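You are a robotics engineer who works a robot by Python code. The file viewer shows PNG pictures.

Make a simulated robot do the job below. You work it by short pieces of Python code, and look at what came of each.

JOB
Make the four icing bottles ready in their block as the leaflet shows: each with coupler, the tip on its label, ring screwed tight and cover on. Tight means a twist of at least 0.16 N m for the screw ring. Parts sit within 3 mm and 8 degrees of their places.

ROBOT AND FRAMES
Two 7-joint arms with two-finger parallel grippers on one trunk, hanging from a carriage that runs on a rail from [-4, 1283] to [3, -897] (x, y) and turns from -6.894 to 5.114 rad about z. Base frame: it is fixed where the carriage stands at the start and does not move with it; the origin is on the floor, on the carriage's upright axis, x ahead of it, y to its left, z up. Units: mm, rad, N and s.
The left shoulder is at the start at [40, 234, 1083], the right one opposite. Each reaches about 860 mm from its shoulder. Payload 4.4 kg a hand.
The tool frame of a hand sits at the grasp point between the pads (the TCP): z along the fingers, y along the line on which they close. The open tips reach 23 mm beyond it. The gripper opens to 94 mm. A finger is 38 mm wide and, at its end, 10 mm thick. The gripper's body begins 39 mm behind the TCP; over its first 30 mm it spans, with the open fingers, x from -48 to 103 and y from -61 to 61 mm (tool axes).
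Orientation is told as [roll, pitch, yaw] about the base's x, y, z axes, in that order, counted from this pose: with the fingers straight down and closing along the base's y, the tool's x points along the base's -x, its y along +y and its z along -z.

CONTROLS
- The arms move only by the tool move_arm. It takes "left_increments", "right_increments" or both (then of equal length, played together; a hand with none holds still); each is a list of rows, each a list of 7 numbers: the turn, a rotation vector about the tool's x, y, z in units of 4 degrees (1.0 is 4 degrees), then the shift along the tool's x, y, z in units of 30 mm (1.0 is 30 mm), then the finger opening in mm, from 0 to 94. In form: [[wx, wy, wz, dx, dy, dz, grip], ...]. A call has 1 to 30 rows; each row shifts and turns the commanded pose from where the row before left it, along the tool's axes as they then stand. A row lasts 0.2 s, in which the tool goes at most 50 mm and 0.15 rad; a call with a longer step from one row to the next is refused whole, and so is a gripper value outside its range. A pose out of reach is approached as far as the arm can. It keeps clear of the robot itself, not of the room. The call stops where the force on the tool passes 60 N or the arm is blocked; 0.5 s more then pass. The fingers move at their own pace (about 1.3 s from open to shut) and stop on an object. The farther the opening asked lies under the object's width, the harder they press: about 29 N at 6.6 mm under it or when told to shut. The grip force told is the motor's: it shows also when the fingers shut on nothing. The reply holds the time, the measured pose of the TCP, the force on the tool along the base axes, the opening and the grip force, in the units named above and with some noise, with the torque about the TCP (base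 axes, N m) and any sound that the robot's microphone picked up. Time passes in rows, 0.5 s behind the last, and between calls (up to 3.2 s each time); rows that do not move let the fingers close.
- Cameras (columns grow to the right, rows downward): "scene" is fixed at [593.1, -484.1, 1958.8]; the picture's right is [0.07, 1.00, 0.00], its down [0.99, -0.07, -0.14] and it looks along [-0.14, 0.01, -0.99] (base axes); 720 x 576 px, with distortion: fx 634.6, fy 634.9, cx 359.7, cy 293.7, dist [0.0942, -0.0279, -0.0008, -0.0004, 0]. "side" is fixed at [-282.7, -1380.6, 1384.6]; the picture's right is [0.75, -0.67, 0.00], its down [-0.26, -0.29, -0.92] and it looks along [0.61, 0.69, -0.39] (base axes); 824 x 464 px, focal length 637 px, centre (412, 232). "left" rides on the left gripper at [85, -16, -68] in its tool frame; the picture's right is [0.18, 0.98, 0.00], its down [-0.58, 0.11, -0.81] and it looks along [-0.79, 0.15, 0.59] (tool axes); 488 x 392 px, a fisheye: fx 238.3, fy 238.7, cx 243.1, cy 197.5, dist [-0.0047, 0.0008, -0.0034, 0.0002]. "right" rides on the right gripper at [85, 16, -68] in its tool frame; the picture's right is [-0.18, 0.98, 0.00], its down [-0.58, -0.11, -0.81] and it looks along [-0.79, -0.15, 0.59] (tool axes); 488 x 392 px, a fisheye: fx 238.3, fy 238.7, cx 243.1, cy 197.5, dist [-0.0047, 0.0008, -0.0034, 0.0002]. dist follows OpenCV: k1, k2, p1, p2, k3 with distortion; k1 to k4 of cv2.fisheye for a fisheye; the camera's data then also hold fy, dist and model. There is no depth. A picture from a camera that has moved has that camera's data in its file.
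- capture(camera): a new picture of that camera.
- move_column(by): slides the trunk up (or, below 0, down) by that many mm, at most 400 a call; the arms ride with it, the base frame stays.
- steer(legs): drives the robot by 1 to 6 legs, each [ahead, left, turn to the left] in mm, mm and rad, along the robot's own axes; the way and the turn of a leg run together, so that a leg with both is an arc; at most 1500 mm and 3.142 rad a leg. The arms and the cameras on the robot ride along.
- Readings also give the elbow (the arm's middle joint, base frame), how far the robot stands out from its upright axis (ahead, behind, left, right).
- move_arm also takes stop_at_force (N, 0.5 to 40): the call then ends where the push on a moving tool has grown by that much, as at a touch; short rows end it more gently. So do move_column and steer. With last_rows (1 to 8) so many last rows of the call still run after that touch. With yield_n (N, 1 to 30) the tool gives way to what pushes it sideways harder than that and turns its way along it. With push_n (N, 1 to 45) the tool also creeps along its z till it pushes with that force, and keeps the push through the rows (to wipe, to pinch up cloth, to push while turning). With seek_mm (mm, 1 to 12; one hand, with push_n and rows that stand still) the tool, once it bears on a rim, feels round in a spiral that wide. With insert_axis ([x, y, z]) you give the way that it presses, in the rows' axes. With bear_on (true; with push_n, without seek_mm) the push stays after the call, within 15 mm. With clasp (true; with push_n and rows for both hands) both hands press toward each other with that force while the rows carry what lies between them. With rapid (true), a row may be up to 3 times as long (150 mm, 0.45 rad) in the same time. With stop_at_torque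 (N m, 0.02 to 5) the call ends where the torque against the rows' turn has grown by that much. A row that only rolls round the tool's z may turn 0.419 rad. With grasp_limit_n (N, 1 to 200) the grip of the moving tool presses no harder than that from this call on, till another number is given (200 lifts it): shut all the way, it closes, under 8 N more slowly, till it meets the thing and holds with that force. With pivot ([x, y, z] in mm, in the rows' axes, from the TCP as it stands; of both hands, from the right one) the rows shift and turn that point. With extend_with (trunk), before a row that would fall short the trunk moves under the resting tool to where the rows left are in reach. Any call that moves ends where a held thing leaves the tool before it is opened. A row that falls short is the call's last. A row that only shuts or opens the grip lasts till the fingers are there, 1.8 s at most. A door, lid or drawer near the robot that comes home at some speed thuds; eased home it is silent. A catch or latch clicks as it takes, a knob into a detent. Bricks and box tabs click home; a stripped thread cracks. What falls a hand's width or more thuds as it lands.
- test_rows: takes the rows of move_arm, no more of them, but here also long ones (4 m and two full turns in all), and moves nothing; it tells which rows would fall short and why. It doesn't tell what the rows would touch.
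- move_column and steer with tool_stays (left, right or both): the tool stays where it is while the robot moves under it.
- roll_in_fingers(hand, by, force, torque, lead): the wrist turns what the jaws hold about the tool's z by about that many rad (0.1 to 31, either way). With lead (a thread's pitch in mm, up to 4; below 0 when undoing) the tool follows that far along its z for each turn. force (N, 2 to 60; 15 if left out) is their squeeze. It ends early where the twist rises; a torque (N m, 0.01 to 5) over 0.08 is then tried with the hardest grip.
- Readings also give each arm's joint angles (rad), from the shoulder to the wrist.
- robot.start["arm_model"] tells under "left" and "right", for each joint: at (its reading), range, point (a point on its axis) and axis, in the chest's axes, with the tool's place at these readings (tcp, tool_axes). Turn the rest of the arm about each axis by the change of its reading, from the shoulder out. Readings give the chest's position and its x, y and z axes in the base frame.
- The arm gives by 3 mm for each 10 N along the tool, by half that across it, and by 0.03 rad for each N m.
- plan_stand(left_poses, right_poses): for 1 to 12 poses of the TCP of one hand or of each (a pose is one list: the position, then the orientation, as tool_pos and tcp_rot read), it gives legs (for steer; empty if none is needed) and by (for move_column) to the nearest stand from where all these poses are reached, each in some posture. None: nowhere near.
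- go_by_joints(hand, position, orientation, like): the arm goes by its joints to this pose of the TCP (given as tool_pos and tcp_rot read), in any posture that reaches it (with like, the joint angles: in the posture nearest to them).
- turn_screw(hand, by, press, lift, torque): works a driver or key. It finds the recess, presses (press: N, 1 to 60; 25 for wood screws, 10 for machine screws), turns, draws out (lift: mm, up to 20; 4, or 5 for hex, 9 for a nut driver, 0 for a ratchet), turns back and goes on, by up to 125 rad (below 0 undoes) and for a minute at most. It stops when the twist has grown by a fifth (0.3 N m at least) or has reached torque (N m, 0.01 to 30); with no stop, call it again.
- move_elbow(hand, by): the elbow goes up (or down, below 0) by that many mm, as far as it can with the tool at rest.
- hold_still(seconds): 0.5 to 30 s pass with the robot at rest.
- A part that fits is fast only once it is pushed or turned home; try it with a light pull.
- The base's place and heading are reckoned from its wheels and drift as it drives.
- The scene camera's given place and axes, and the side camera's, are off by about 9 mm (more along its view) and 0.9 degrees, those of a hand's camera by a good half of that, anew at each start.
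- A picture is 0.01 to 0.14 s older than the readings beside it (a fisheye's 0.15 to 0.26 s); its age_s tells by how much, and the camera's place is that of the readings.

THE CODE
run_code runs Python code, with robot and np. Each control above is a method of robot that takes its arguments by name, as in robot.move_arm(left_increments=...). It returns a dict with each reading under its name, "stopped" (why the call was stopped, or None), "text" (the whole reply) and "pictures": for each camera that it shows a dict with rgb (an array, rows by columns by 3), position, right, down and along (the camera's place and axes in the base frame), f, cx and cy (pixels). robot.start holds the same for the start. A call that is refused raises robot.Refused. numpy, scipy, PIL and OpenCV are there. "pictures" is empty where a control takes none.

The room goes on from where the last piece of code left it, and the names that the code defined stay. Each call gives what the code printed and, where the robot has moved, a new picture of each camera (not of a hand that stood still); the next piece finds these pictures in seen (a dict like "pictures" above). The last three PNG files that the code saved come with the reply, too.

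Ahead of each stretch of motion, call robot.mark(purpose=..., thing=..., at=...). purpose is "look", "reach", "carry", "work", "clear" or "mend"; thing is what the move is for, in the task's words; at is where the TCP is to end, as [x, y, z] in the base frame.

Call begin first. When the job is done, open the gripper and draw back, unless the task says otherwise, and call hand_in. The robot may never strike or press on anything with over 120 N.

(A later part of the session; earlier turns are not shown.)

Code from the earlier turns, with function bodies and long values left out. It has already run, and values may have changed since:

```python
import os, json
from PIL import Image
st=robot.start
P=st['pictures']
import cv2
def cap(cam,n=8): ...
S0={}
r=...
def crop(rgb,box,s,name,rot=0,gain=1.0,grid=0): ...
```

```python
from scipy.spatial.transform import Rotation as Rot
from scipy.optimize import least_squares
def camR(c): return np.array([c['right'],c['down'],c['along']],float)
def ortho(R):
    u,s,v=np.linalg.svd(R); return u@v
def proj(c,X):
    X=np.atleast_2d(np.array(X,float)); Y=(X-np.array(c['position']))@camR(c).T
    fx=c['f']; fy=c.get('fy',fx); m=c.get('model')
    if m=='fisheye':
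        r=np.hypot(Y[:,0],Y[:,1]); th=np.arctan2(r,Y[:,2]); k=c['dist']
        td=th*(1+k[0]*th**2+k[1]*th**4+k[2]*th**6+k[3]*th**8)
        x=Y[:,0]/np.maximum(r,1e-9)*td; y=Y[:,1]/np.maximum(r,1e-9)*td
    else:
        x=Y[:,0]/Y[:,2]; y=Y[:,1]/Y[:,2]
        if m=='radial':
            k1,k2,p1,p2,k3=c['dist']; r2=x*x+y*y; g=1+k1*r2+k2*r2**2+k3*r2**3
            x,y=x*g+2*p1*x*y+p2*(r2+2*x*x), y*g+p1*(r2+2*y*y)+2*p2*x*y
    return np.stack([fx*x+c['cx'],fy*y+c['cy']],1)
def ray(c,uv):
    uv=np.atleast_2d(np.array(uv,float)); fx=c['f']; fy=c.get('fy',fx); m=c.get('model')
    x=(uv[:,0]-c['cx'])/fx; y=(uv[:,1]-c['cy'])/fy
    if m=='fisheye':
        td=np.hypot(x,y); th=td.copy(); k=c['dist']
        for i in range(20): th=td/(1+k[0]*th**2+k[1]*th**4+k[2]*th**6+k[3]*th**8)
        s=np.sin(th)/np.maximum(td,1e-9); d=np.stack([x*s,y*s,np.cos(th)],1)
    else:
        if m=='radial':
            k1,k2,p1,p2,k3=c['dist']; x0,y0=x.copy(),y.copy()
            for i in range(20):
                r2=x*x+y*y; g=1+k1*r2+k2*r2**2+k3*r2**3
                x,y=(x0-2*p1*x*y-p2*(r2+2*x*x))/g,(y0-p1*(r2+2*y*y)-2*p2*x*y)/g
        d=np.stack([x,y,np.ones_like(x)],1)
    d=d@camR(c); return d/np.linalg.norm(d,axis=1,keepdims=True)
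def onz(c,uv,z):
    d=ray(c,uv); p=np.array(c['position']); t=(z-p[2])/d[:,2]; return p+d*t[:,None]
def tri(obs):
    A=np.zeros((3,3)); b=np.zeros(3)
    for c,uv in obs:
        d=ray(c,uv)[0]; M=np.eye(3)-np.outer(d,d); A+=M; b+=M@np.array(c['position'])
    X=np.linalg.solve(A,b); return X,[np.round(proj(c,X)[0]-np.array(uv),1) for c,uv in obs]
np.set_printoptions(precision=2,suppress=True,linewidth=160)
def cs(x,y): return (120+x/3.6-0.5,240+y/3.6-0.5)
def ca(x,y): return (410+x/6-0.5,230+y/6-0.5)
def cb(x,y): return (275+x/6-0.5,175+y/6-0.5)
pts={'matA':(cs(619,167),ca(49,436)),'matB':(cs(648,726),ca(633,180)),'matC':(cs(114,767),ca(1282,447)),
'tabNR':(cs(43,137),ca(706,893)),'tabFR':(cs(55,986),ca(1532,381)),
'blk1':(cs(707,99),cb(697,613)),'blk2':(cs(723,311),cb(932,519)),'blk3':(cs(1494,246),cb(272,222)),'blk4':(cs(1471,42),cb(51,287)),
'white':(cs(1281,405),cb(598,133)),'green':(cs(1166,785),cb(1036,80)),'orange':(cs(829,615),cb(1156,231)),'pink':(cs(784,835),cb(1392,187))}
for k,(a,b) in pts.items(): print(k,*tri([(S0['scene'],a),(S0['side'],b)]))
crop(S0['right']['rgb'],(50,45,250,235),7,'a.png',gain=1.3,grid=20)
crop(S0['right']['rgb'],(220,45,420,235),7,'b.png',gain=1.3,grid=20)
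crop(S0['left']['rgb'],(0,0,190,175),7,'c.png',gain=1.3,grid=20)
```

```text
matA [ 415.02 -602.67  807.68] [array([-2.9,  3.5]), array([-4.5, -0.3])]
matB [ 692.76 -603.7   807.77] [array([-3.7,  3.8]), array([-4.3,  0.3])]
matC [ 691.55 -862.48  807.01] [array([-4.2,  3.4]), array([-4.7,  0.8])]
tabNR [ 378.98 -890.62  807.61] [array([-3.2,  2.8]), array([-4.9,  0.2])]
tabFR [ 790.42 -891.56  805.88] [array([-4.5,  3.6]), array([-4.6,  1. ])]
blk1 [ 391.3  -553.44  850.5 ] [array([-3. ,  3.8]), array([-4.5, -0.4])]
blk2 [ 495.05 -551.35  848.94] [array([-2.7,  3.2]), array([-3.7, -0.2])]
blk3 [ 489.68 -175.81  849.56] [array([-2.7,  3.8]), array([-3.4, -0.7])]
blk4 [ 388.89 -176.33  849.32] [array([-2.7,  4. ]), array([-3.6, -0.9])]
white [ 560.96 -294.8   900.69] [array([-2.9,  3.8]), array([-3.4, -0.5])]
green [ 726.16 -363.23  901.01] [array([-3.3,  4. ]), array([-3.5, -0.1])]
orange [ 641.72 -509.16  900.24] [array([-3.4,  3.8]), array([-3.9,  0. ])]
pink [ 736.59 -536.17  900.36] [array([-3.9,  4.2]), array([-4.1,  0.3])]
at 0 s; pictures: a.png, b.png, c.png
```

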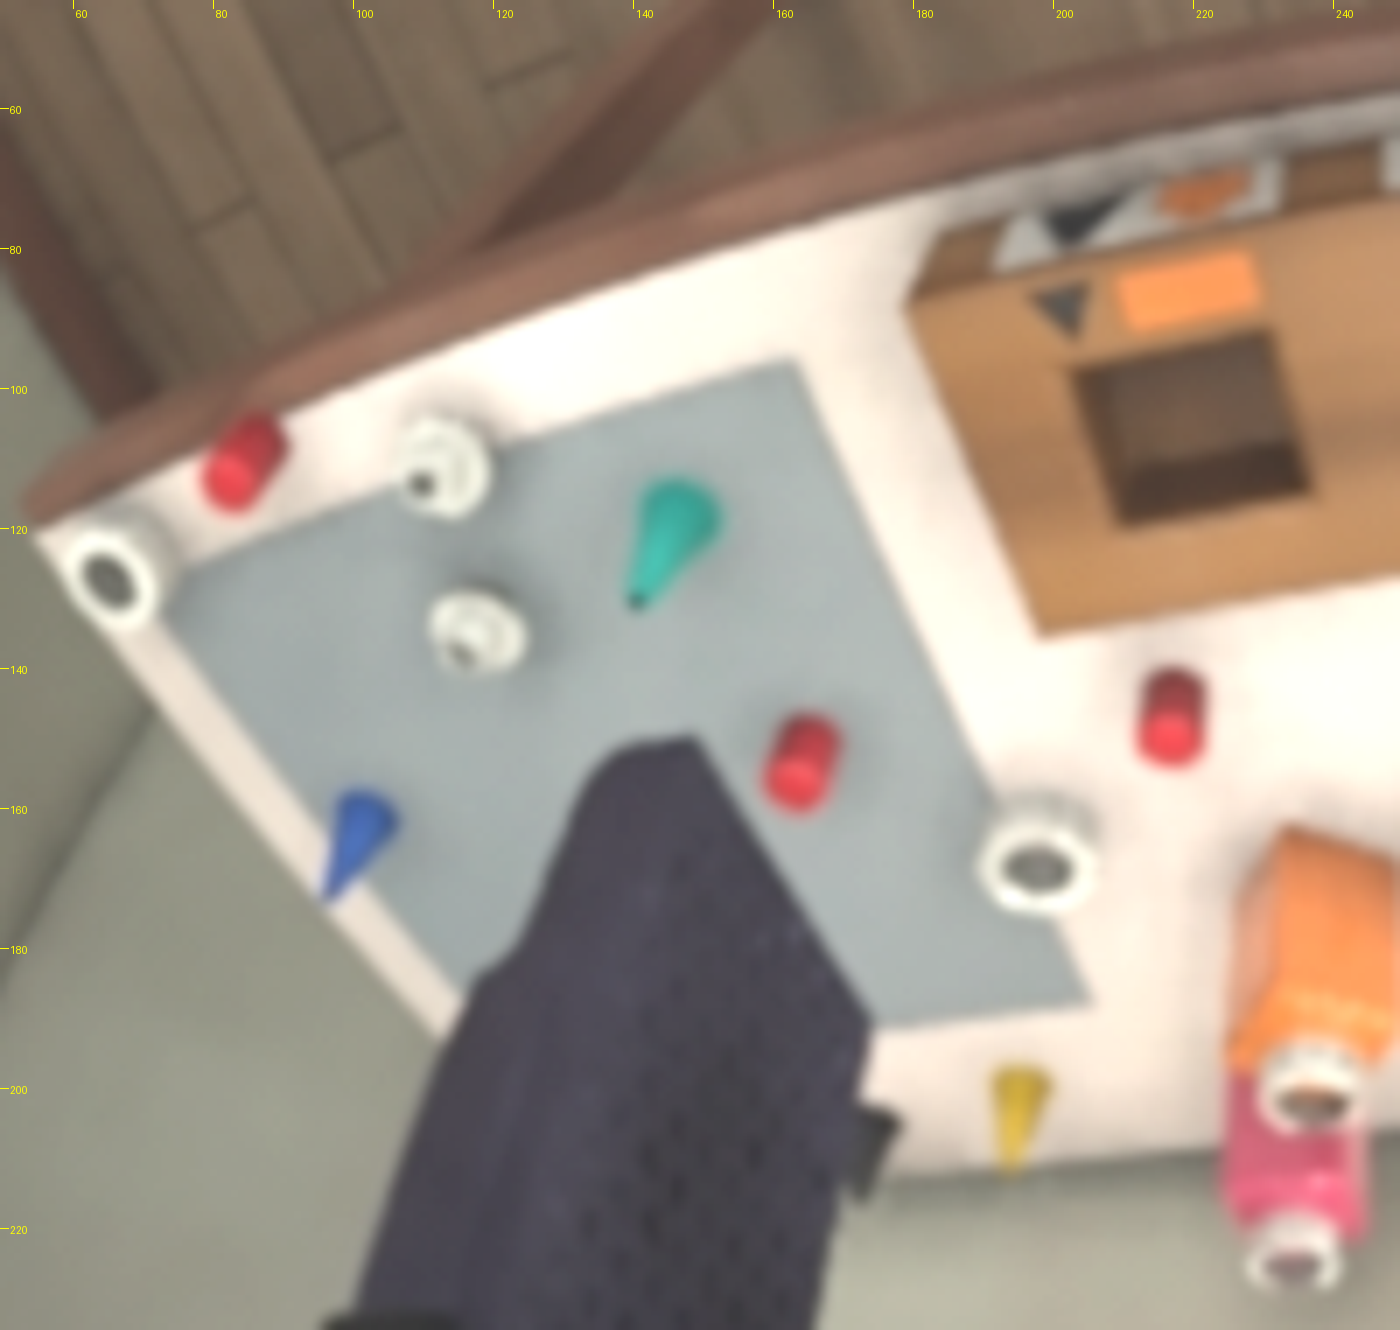

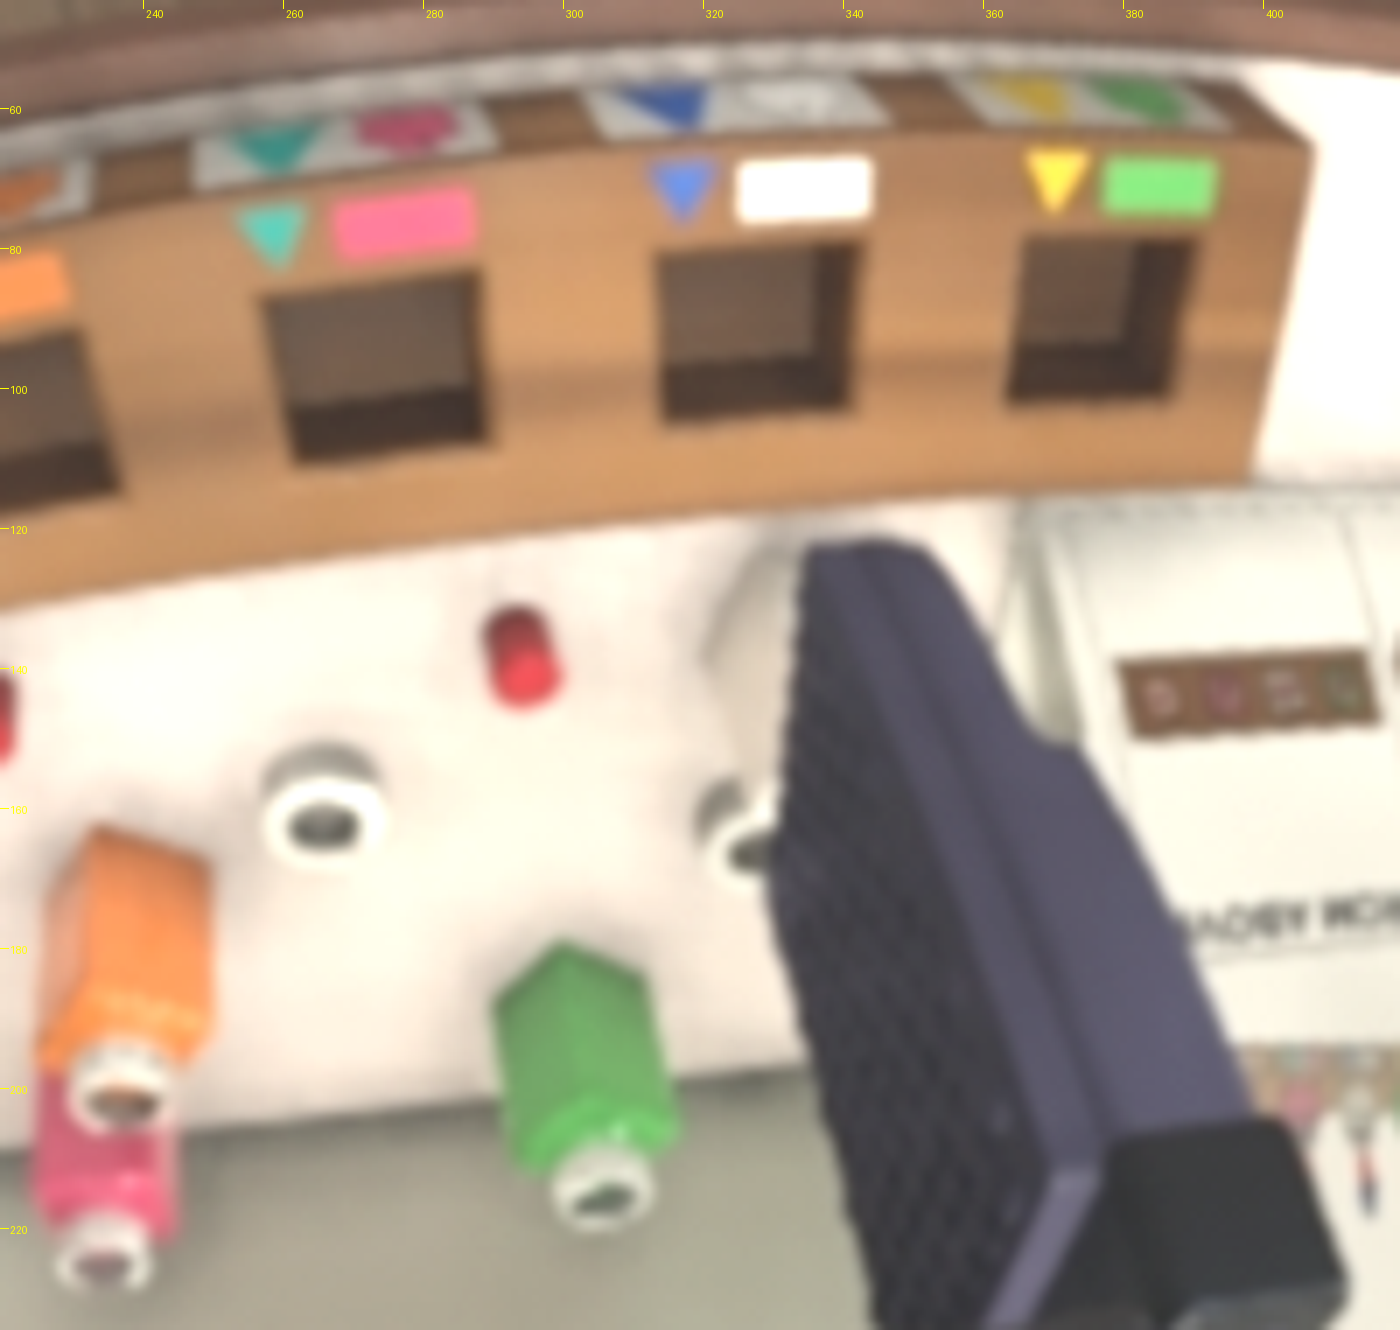

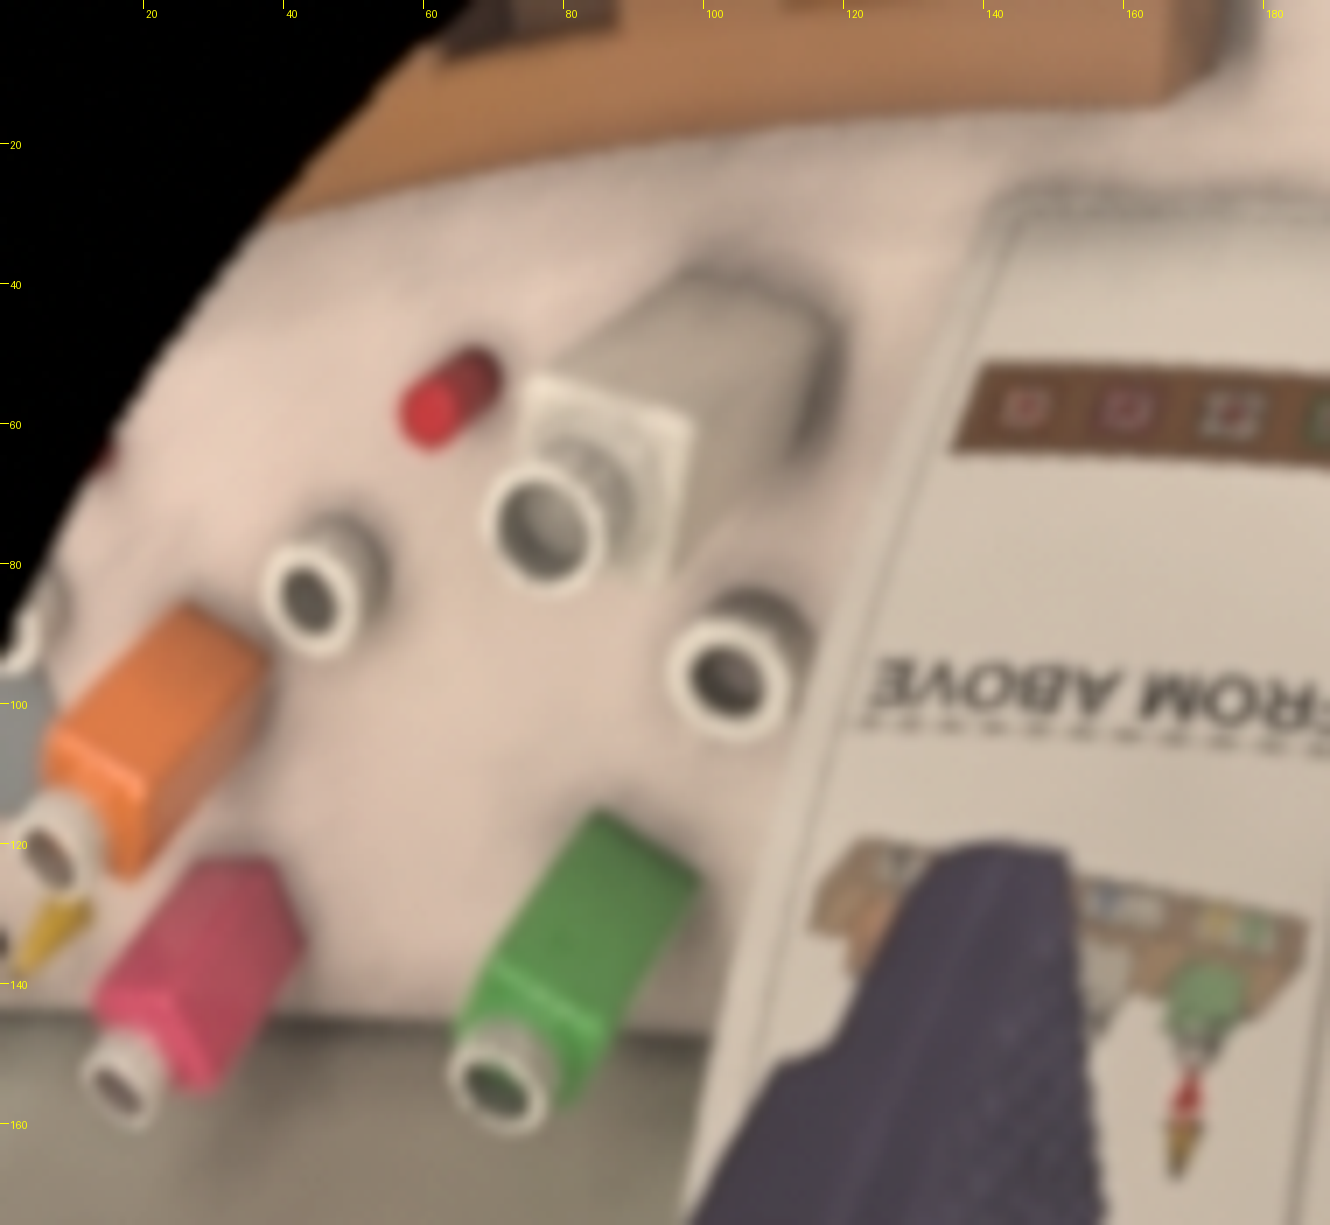

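```python
def ra(x,y): return (50+x/7-0.5,45+y/7-0.5)
def rb(x,y): return (220+x/7-0.5,45+y/7-0.5)
def lc(x,y): return (x/7-0.5,y/7-0.5)
OBS={'scene':{k:v[0] for k,v in pts.items()},'side':{k:v[1] for k,v in pts.items()}}
OBS['scene'].update({'po1':cs(771,143),'po4':cs(877,137),'po3':cs(884,240),'po2':cs(777,247),
 'pp1':cs(951,131),'pp4':cs(1058,124),'pp3':cs(1065,229),'pp2':cs(957,236),
 'pw1':cs(1131,117),'pw4':cs(1240,110),'pw3':cs(1247,213),'pw2':cs(1138,220),
 'pg1':cs(1313,103),'pg4':cs(1420,96),'pg3':cs(1430,199),'pg2':cs(1320,207),
 'c1':cs(392,160),'c2':cs(355,280),'c3':cs(164,668),'c4':cs(237,846),
 'r1':cs(114,163),'r2':cs(657,535),'r3':cs(966,534),'r4':cs(1257,584),
 'teal':cs(505,241),'blue':cs(138,432),'yellow':cs(548,836),'black':cs(398,877),
 'v1':cs(260,123),'v2':cs(525,427),'v3':cs(767,429),'v4':cs(1087,416)})
OBS['side'].update({'pg4':cb(171,290),'pg3':cb(256,261),'pg2':cb(329,290),'pg1':cb(238,324),
 'pw4':cb(300,360),'pw3':cb(392,328),'pw2':cb(472,361),'pw1':cb(378,396),
 'pp4':cb(446,436),'pp3':cb(541,400),'pp2':cb(629,435),'pp1':cb(530,474),
 'po4':cb(607,516),'po3':cb(709,477),'po2':cb(803,517),'po1':cb(703,559),
 'c1':ca(283,511),'c2':ca(476,467),'c3':ca(1113,387),'c4':ca(1178,275),
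 'r1':ca(634,729),'r2':ca(433,196),'r3':ca(149,62),'r4':cb(777,266),
 'teal':ca(259,339),'blue':ca(906,467),'yellow':ca(819,85),'black':ca(1011,138),
 'v1':ca(393,625),'v2':ca(452,286),'v3':ca(216,173),'v4':cb(736,365)})
OBS['right']={'matA':ra(795,356),'matB':ra(1094,1004),'tabNR':ra(34,537),'blk1':ra(903,305),'blk2':ra(1038,640),'teal':ra(637,601),
 'po1':ra(1066,370),'po4':ra(1275,325),'po3':ra(1317,494),'po2':ra(1117,530),'c1':ra(422,485),'c2':ra(461,654),'r1':ra(110,580),'r2':ra(1037,868),
 'orange':ra(1312,1101),'pink':ra(1293,1267),'blk4':rb(1317,147),'blk3':rb(1251,487),'green':rb(603,1197),'r3':rb(324,828),
 'pp1':rb(257,296),'pp4':rb(484,267),'pp3':rb(494,443),'pp2':rb(290,469),'pw1':rb(653,251),'pw4':rb(867,239),'pw3':rb(856,411),'pw2':rb(659,427),
 'pg1':rb(1023,235),'pg4':rb(1200,237),'pg3':rb(1173,402),'pg2':rb(1003,407)}
OBS['left']={'white':lc(545,529),'green':lc(497,1089),'pink':lc(118,1092),'orange':lc(49,858),'r4':lc(727,682),'r3':lc(309,600),'blk3':lc(1168,104)}
def adj(c,d):
    q=dict(c); R=camR(c); R=ortho(R)
    q['position']=np.array(c['position'])+np.array(d[:3])@R
    R2=Rot.from_rotvec(d[3:6]).as_matrix().T@R
    q['right'],q['down'],q['along']=R2; return q
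names=list(OBS['scene'].keys()); cams=['scene','side','right','left']
X0=np.array([tri([(S0[c],OBS[c][k]) for c in cams if k in OBS[c]])[0] for k in names])
groups={'tab':['matA','matB','matC','tabNR','tabFR'],'blk':[k for k in names if k[:3]=='blk' or (k[0]=='p' and len(k)==3)],'neck':['white','green','orange','pink'],'c':['c1','c2','c3','c4'],'r':['r1','r2','r3','r4'],'t':['teal','blue','yellow','black'],'v':['v1','v2','v3','v4']}
def res(p):
    X=p[24:].reshape(-1,3); out=[]
    for i,c in enumerate(cams):
        d=p[6*i:6*i+6]; q=adj(S0[c],d); ks=list(OBS[c]); 
        out.append(((proj(q,X[[names.index(k) for k in ks]])-np.array([OBS[c][k] for k in ks]))/0.4).ravel())
        s=1 if i<2 else 0.55
        out.append(d/np.array([5.2,5.2,7,.009,.009,.009])/s)
    for g,ks in groups.items():
        z=X[[names.index(k) for k in ks],2]; out.append((z-z.mean())/0.4)
    return np.concatenate(out)
sol=least_squares(res,np.r_[np.zeros(24),X0.ravel()],loss='soft_l1',x_scale='jac')
for i,c in enumerate(cams): print(c,sol.x[6*i:6*i+3],np.degrees(sol.x[6*i+3:6*i+6]))
X=dict(zip(names,sol.x[24:].reshape(-1,3)))
for k in names: print(k,X[k])
print(np.sqrt(np.mean(res(sol.x)**2)))
C0={c:adj(S0[c],sol.x[6*i:6*i+6]) for i,c in enumerate(cams)}
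cov=np.linalg.inv(sol.jac.T@sol.jac); print(np.sqrt(np.diag(cov))[24:36])
```

```text
scene [-0.71 -6.86 -2.42] [-0.9   0.23 -0.15]
side [-1.46  3.22  0.92] [ 0.05 -0.4   0.07]
right [ 0.97 -0.23 -0.85] [-0.22  0.13 -0.1 ]
left [-1.56  1.29  2.95] [-0.09  0.07  0.11]
matA [ 420.15 -594.68  799.61]
matB [ 700.21 -594.73  799.69]
matC [ 700.31 -855.19  799.57]
tabNR [ 385.73 -884.12  799.4 ]
tabFR [ 800.02 -884.18  799.43]
blk1 [ 395.51 -545.18  841.84]
blk2 [ 499.66 -543.6   841.73]
blk3 [ 493.12 -163.62  841.81]
blk4 [ 390.89 -165.14  841.65]
white [ 564.66 -284.05  893.75]
green [ 732.19 -352.16  893.82]
orange [ 646.96 -500.26  893.82]
pink [ 743.13 -526.86  893.97]
po1 [ 421.78 -514.65  841.74]
po4 [ 420.49 -463.78  841.58]
po3 [ 469.59 -463.27  841.39]
po2 [ 469.78 -514.52  841.68]
pp1 [ 420.01 -425.23  841.81]
pp4 [ 419.58 -373.53  841.57]
pp3 [ 468.41 -373.35  841.4 ]
pp2 [ 468.9  -424.21  841.66]
pw1 [ 419.04 -335.67  841.87]
pw4 [ 418.65 -283.62  841.59]
pw3 [ 467.23 -282.92  841.39]
pw2 [ 467.87 -334.2   841.68]
pg1 [ 417.92 -245.33  841.95]
pg4 [ 417.64 -194.22  841.68]
pg3 [ 466.84 -192.85  841.45]
pg2 [ 467.42 -243.78  841.75]
c1 [ 412.44 -704.94  823.64]
c2 [ 471.47 -725.85  823.85]
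c3 [ 653.38 -822.85  823.89]
c4 [ 738.81 -790.4   823.57]
r1 [ 404.84 -842.6   819.09]
r2 [ 606.83 -583.53  819.09]
r3 [ 616.41 -431.38  818.95]
r4 [ 649.46 -290.11  818.99]
teal [ 458.79 -648.24  840.81]
blue [ 539.94 -827.82  840.8 ]
yellow [ 743.14 -640.33  840.56]
black [ 756.44 -711.35  840.52]
v1 [ 389.67 -769.58  824.14]
v2 [ 549.88 -644.69  824.44]
v3 [ 558.77 -526.2   824.12]
v4 [ 562.61 -367.31  824.22]
1.1665570696750156
[2.96 2.51 3.52 3.69 2.8  3.55 3.77 3.46 3.54 3.11 3.34 3.53]
at 0 s; pictures: none, as the robot has not moved
```

```python
from PIL import ImageDraw
def rect_view(c,center,half=30,s=8,gain=1.2,rgbkey='f32',grid=10,z0=None):
    # vertical plane through center facing the camera
    center=np.array(center,float); d=center-np.array(c['position']); h=np.array([d[0],d[1],0]); h/=np.linalg.norm(h)
    r=np.array([h[1],-h[0],0]); n=int(2*half*s)
    u=(np.arange(n)+0.5)/s-half
    U,V=np.meshgrid(u,-u)
    P=center+U[...,None]*r+V[...,None]*np.array([0,0,1.])
    uv=proj(c,P.reshape(-1,3)).reshape(n,n,2).astype(np.float32)
    im=cv2.remap(c[rgbkey].astype(np.float32),uv[...,0],uv[...,1],cv2.INTER_CUBIC)
    im=Image.fromarray(np.clip(im*gain,0,255).astype(np.uint8)); dr=ImageDraw.Draw(im)
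    for g in range(-int(half//grid)*grid,int(half)+1,grid):
        x=(g+half)*s; dr.line([(x,0),(x,10)],fill=(255,255,0)); dr.text((x+2,10),str(g),fill=(255,255,0))
        y=(half-g)*s; dr.line([(0,y),(10,y)],fill=(255,255,0)); dr.text((12,y-4),str(int(g+center[2])),fill=(255,255,0))
    return im
def top_view(c,center,half=30,s=8,gain=1.2,rgbkey='f32',grid=10):
    # x up, y left
    center=np.array(center,float); 
    hx,hy=(half,half) if np.isscalar(half) else half
    nx=int(2*hx*s); ny=int(2*hy*s)
    U,V=np.meshgrid(hy-(np.arange(ny)+0.5)/s,hx-(np.arange(nx)+0.5)/s)
    P=center+U[...,None]*np.array([0,1.,0])+V[...,None]*np.array([1.,0,0])
    uv=proj(c,P.reshape(-1,3)).reshape(nx,ny,2).astype(np.float32)
    src=c[rgbkey] if rgbkey in c else c['rgb']
    im=cv2.remap(src.astype(np.float32),uv[...,0],uv[...,1],cv2.INTER_CUBIC)
    im=Image.fromarray(np.clip(im*gain,0,255).astype(np.uint8)); dr=ImageDraw.Draw(im)
    if grid:
        for g in range(int(np.ceil((center[1]-hy)/grid))*grid,int(center[1]+hy)+1,grid):
            x=(hy-(g-center[1]))*s; dr.line([(x,0),(x,10)],fill=(255,255,0)); dr.text((x+2,10),str(g),fill=(255,255,0))
        for g in range(int(np.ceil((center[0]-hx)/grid))*grid,int(center[0]+hx)+1,grid):
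            y=(hx-(g-center[0]))*s; dr.line([(0,y),(10,y)],fill=(255,255,0)); dr.text((12,y-4),str(g),fill=(255,255,0))
    return im
def sheet(ims,cols,name):
    w=max(i.width for i in ims); h=max(i.height for i in ims); rows=(len(ims)+cols-1)//cols
    S=Image.new('RGB',(w*cols,h*rows))
    for n,i in enumerate(ims): S.paste(i,((n%cols)*w,(n//cols)*h))
    S.save(name)
ims=[rect_view(C0['side'],[*X[k][:2],820],30,8) for k in ['c2','c1','r1','blue','teal','v1']]
sheet(ims,3,'a.png')
ims=[rect_view(C0['side'],[*X[k][:2],850],60,5) for k in ['orange','pink','green','white']]
sheet(ims,2,'b.png')
ims=[top_view(C0['scene'],[*X[k][:2],z],40,5,gain=1.3) for k,z in [('orange',875),('pink',875),('green',875),('white',875),('c2',812),('r2',819),('teal',801),('v3',824),('orange',894),('pink',894),('green',894),('white',894)]]
sheet(ims,4,'c.png')
```

```text
at 0 s; pictures: a.png, b.png, c.png
```

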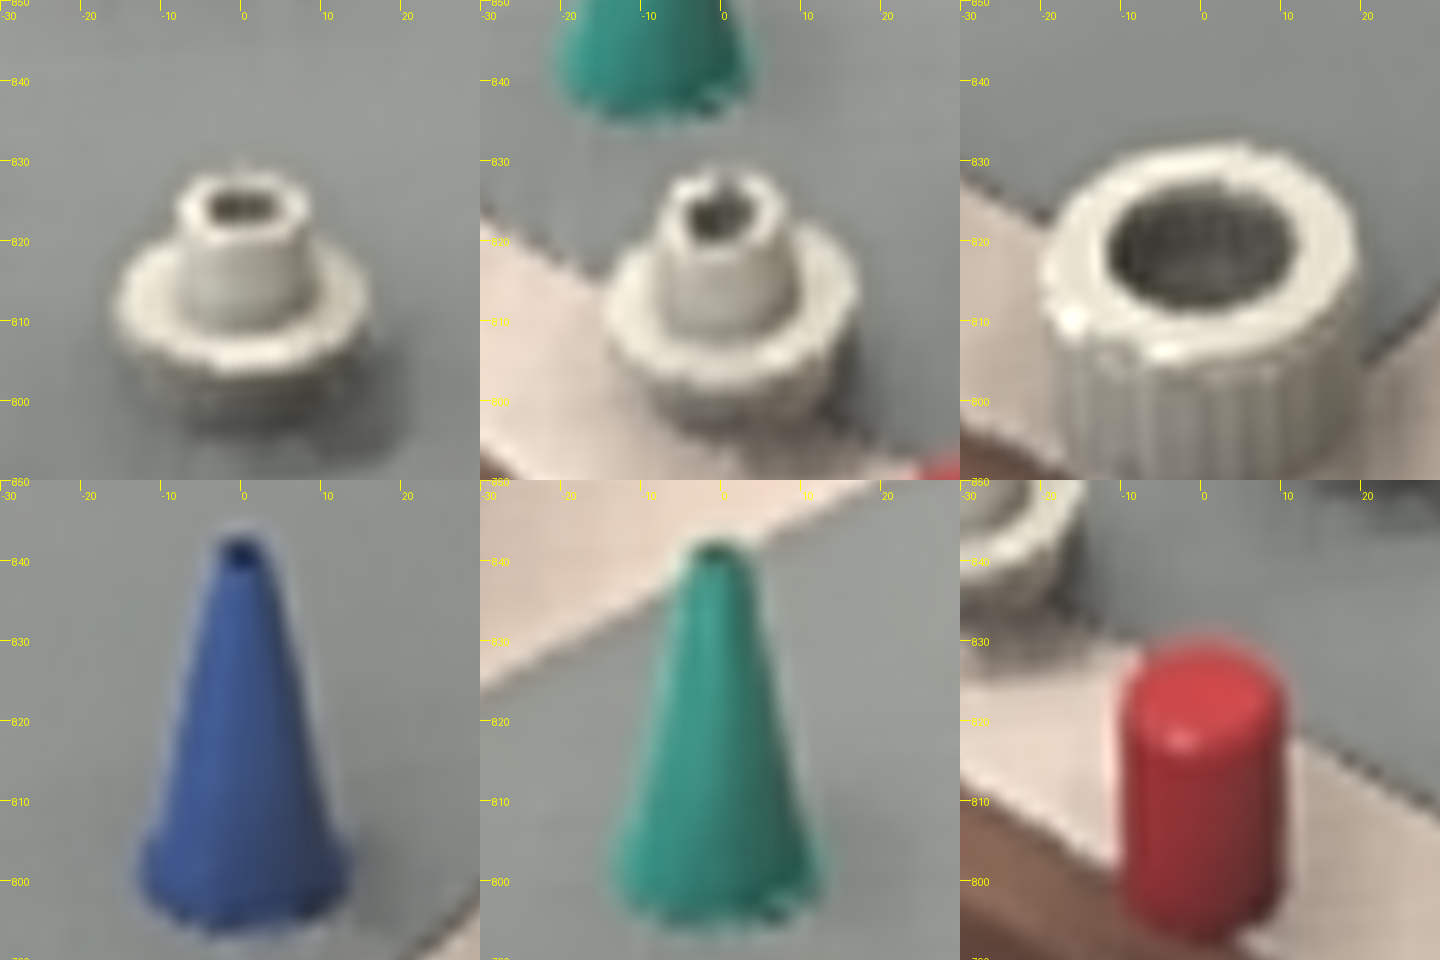

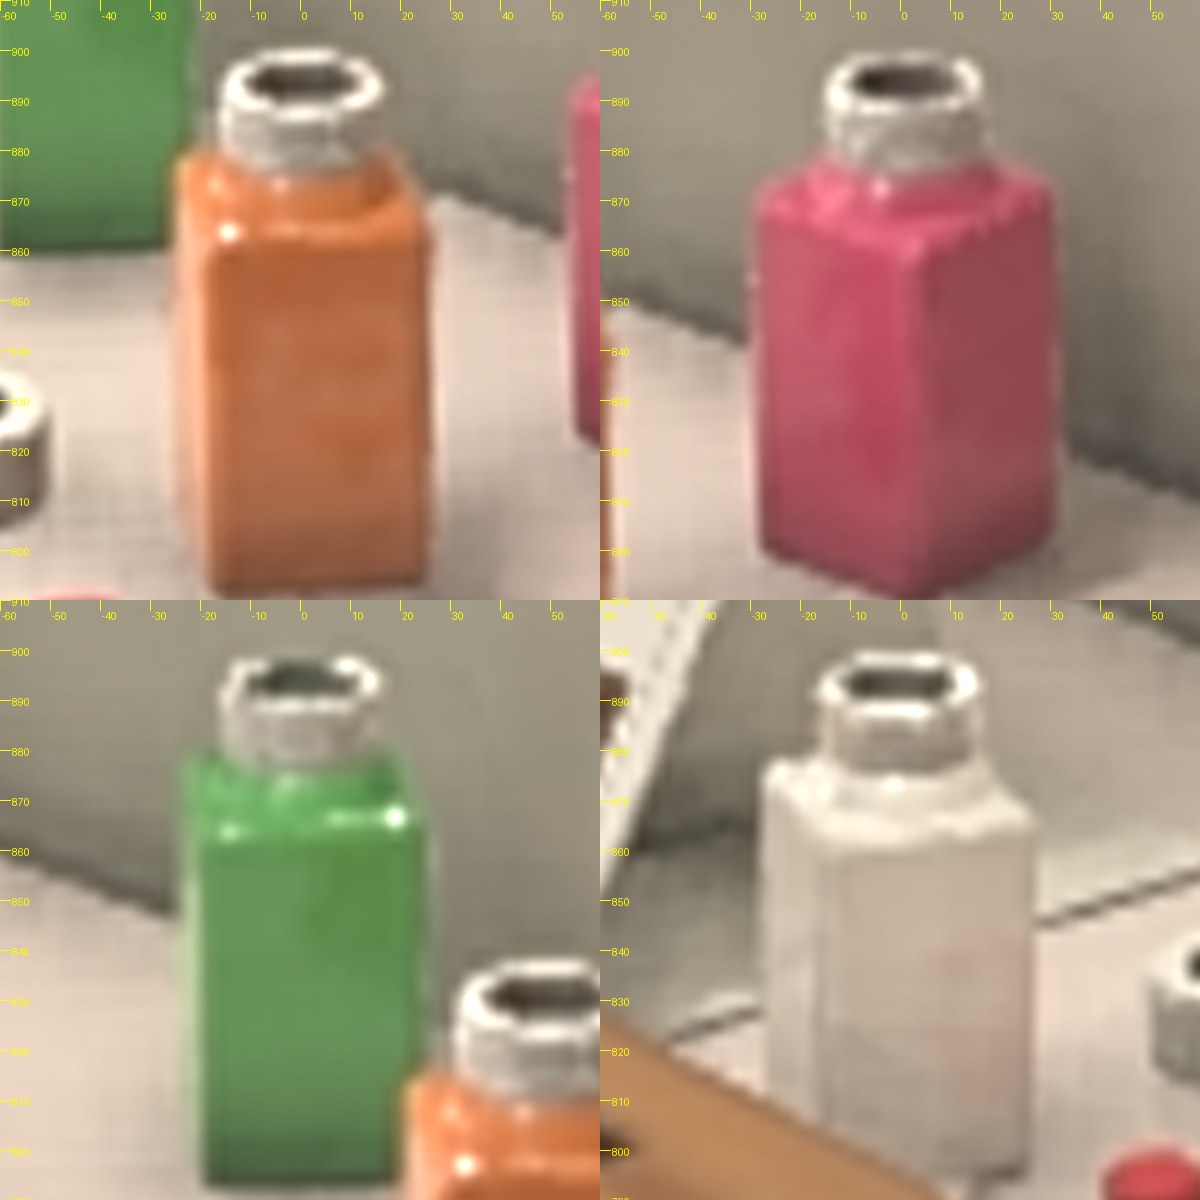

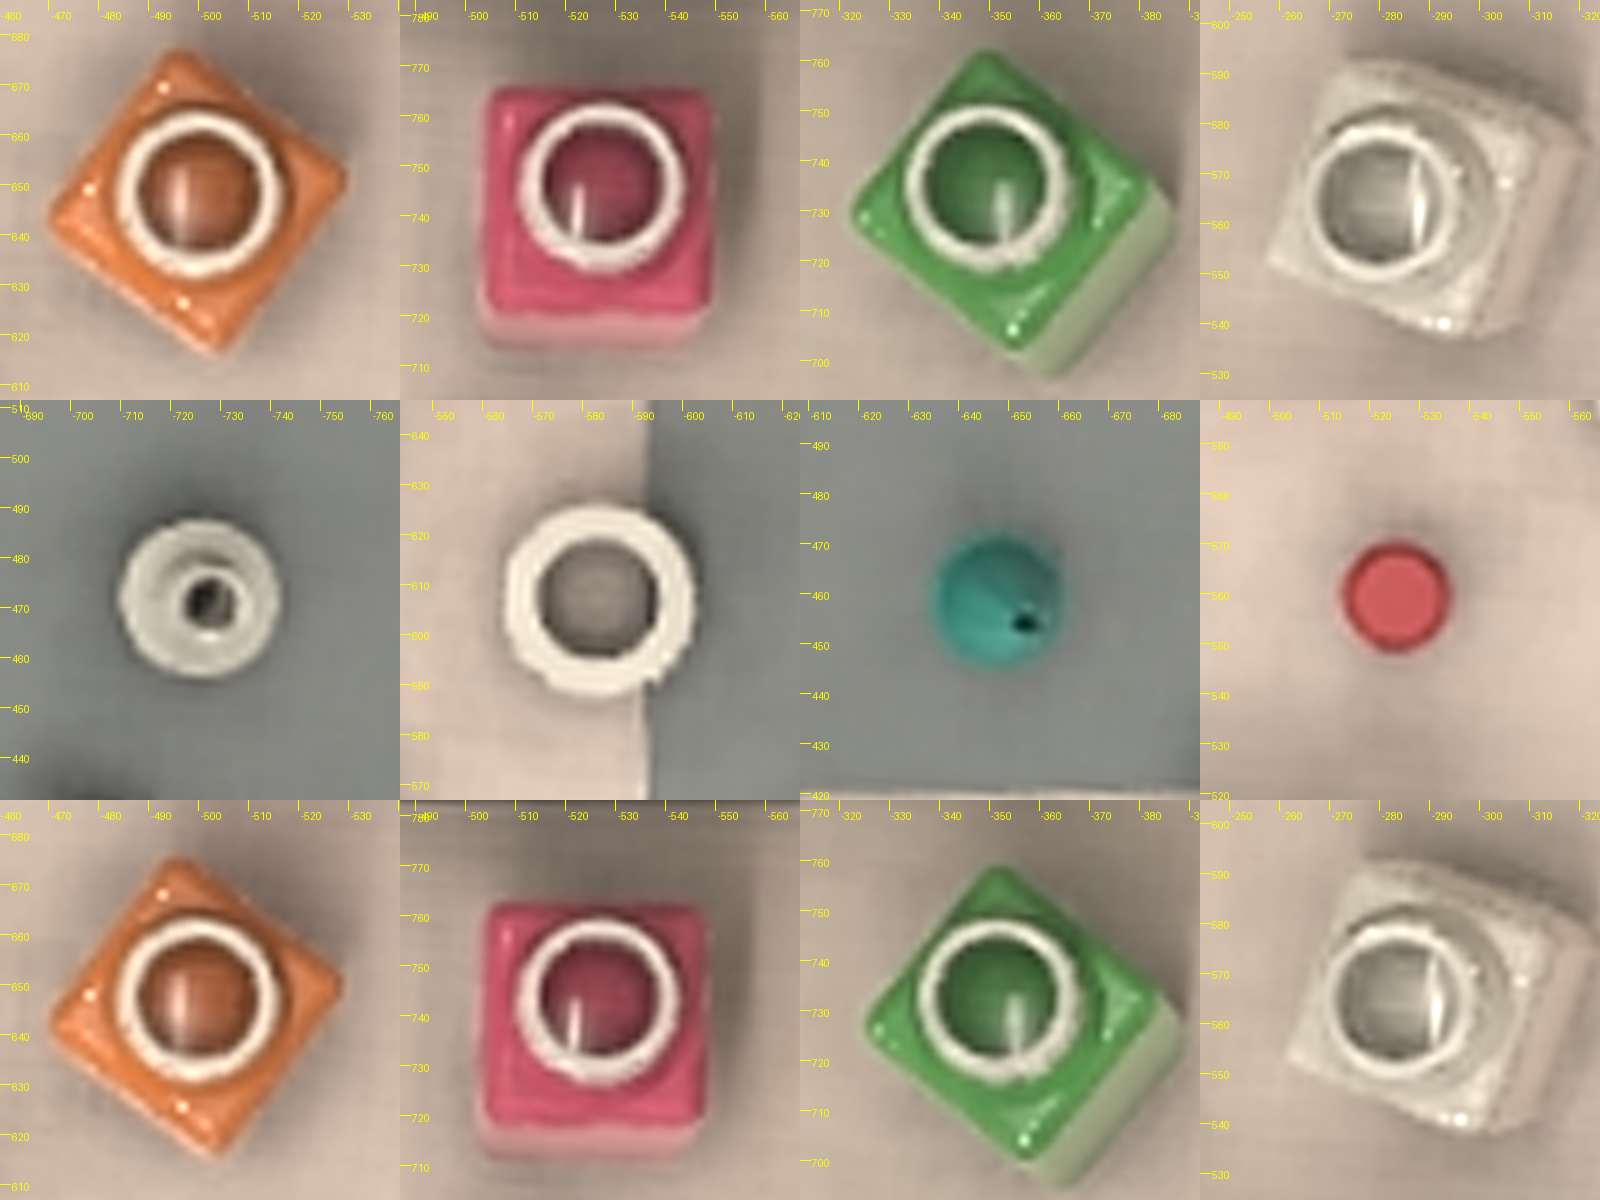

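```python
crop(S0['scene']['rgb'],(320,50,460,220),7,'a.png',gain=2,grid=10)
crop(S0['side']['rgb'],(240,0,380,160),7,'b.png',gain=1.6,grid=10)
i1=crop(S0['scene']['rgb'],(0,440,200,540),7,None,gain=2,grid=10)
i2=crop(S0['side']['rgb'],(560,270,760,464),4,None,gain=2,grid=10)
i3=crop(S0['side']['rgb'],(130,200,330,464),3,None,gain=2,grid=10)
S=Image.new('RGB',(1400,1500)); S.paste(i1,(0,0)); S.paste(i2,(0,700)); S.paste(i3,(800,700)); S.save('c.png')
```

```text
at 0 s; pictures: a.png, b.png, c.png
```

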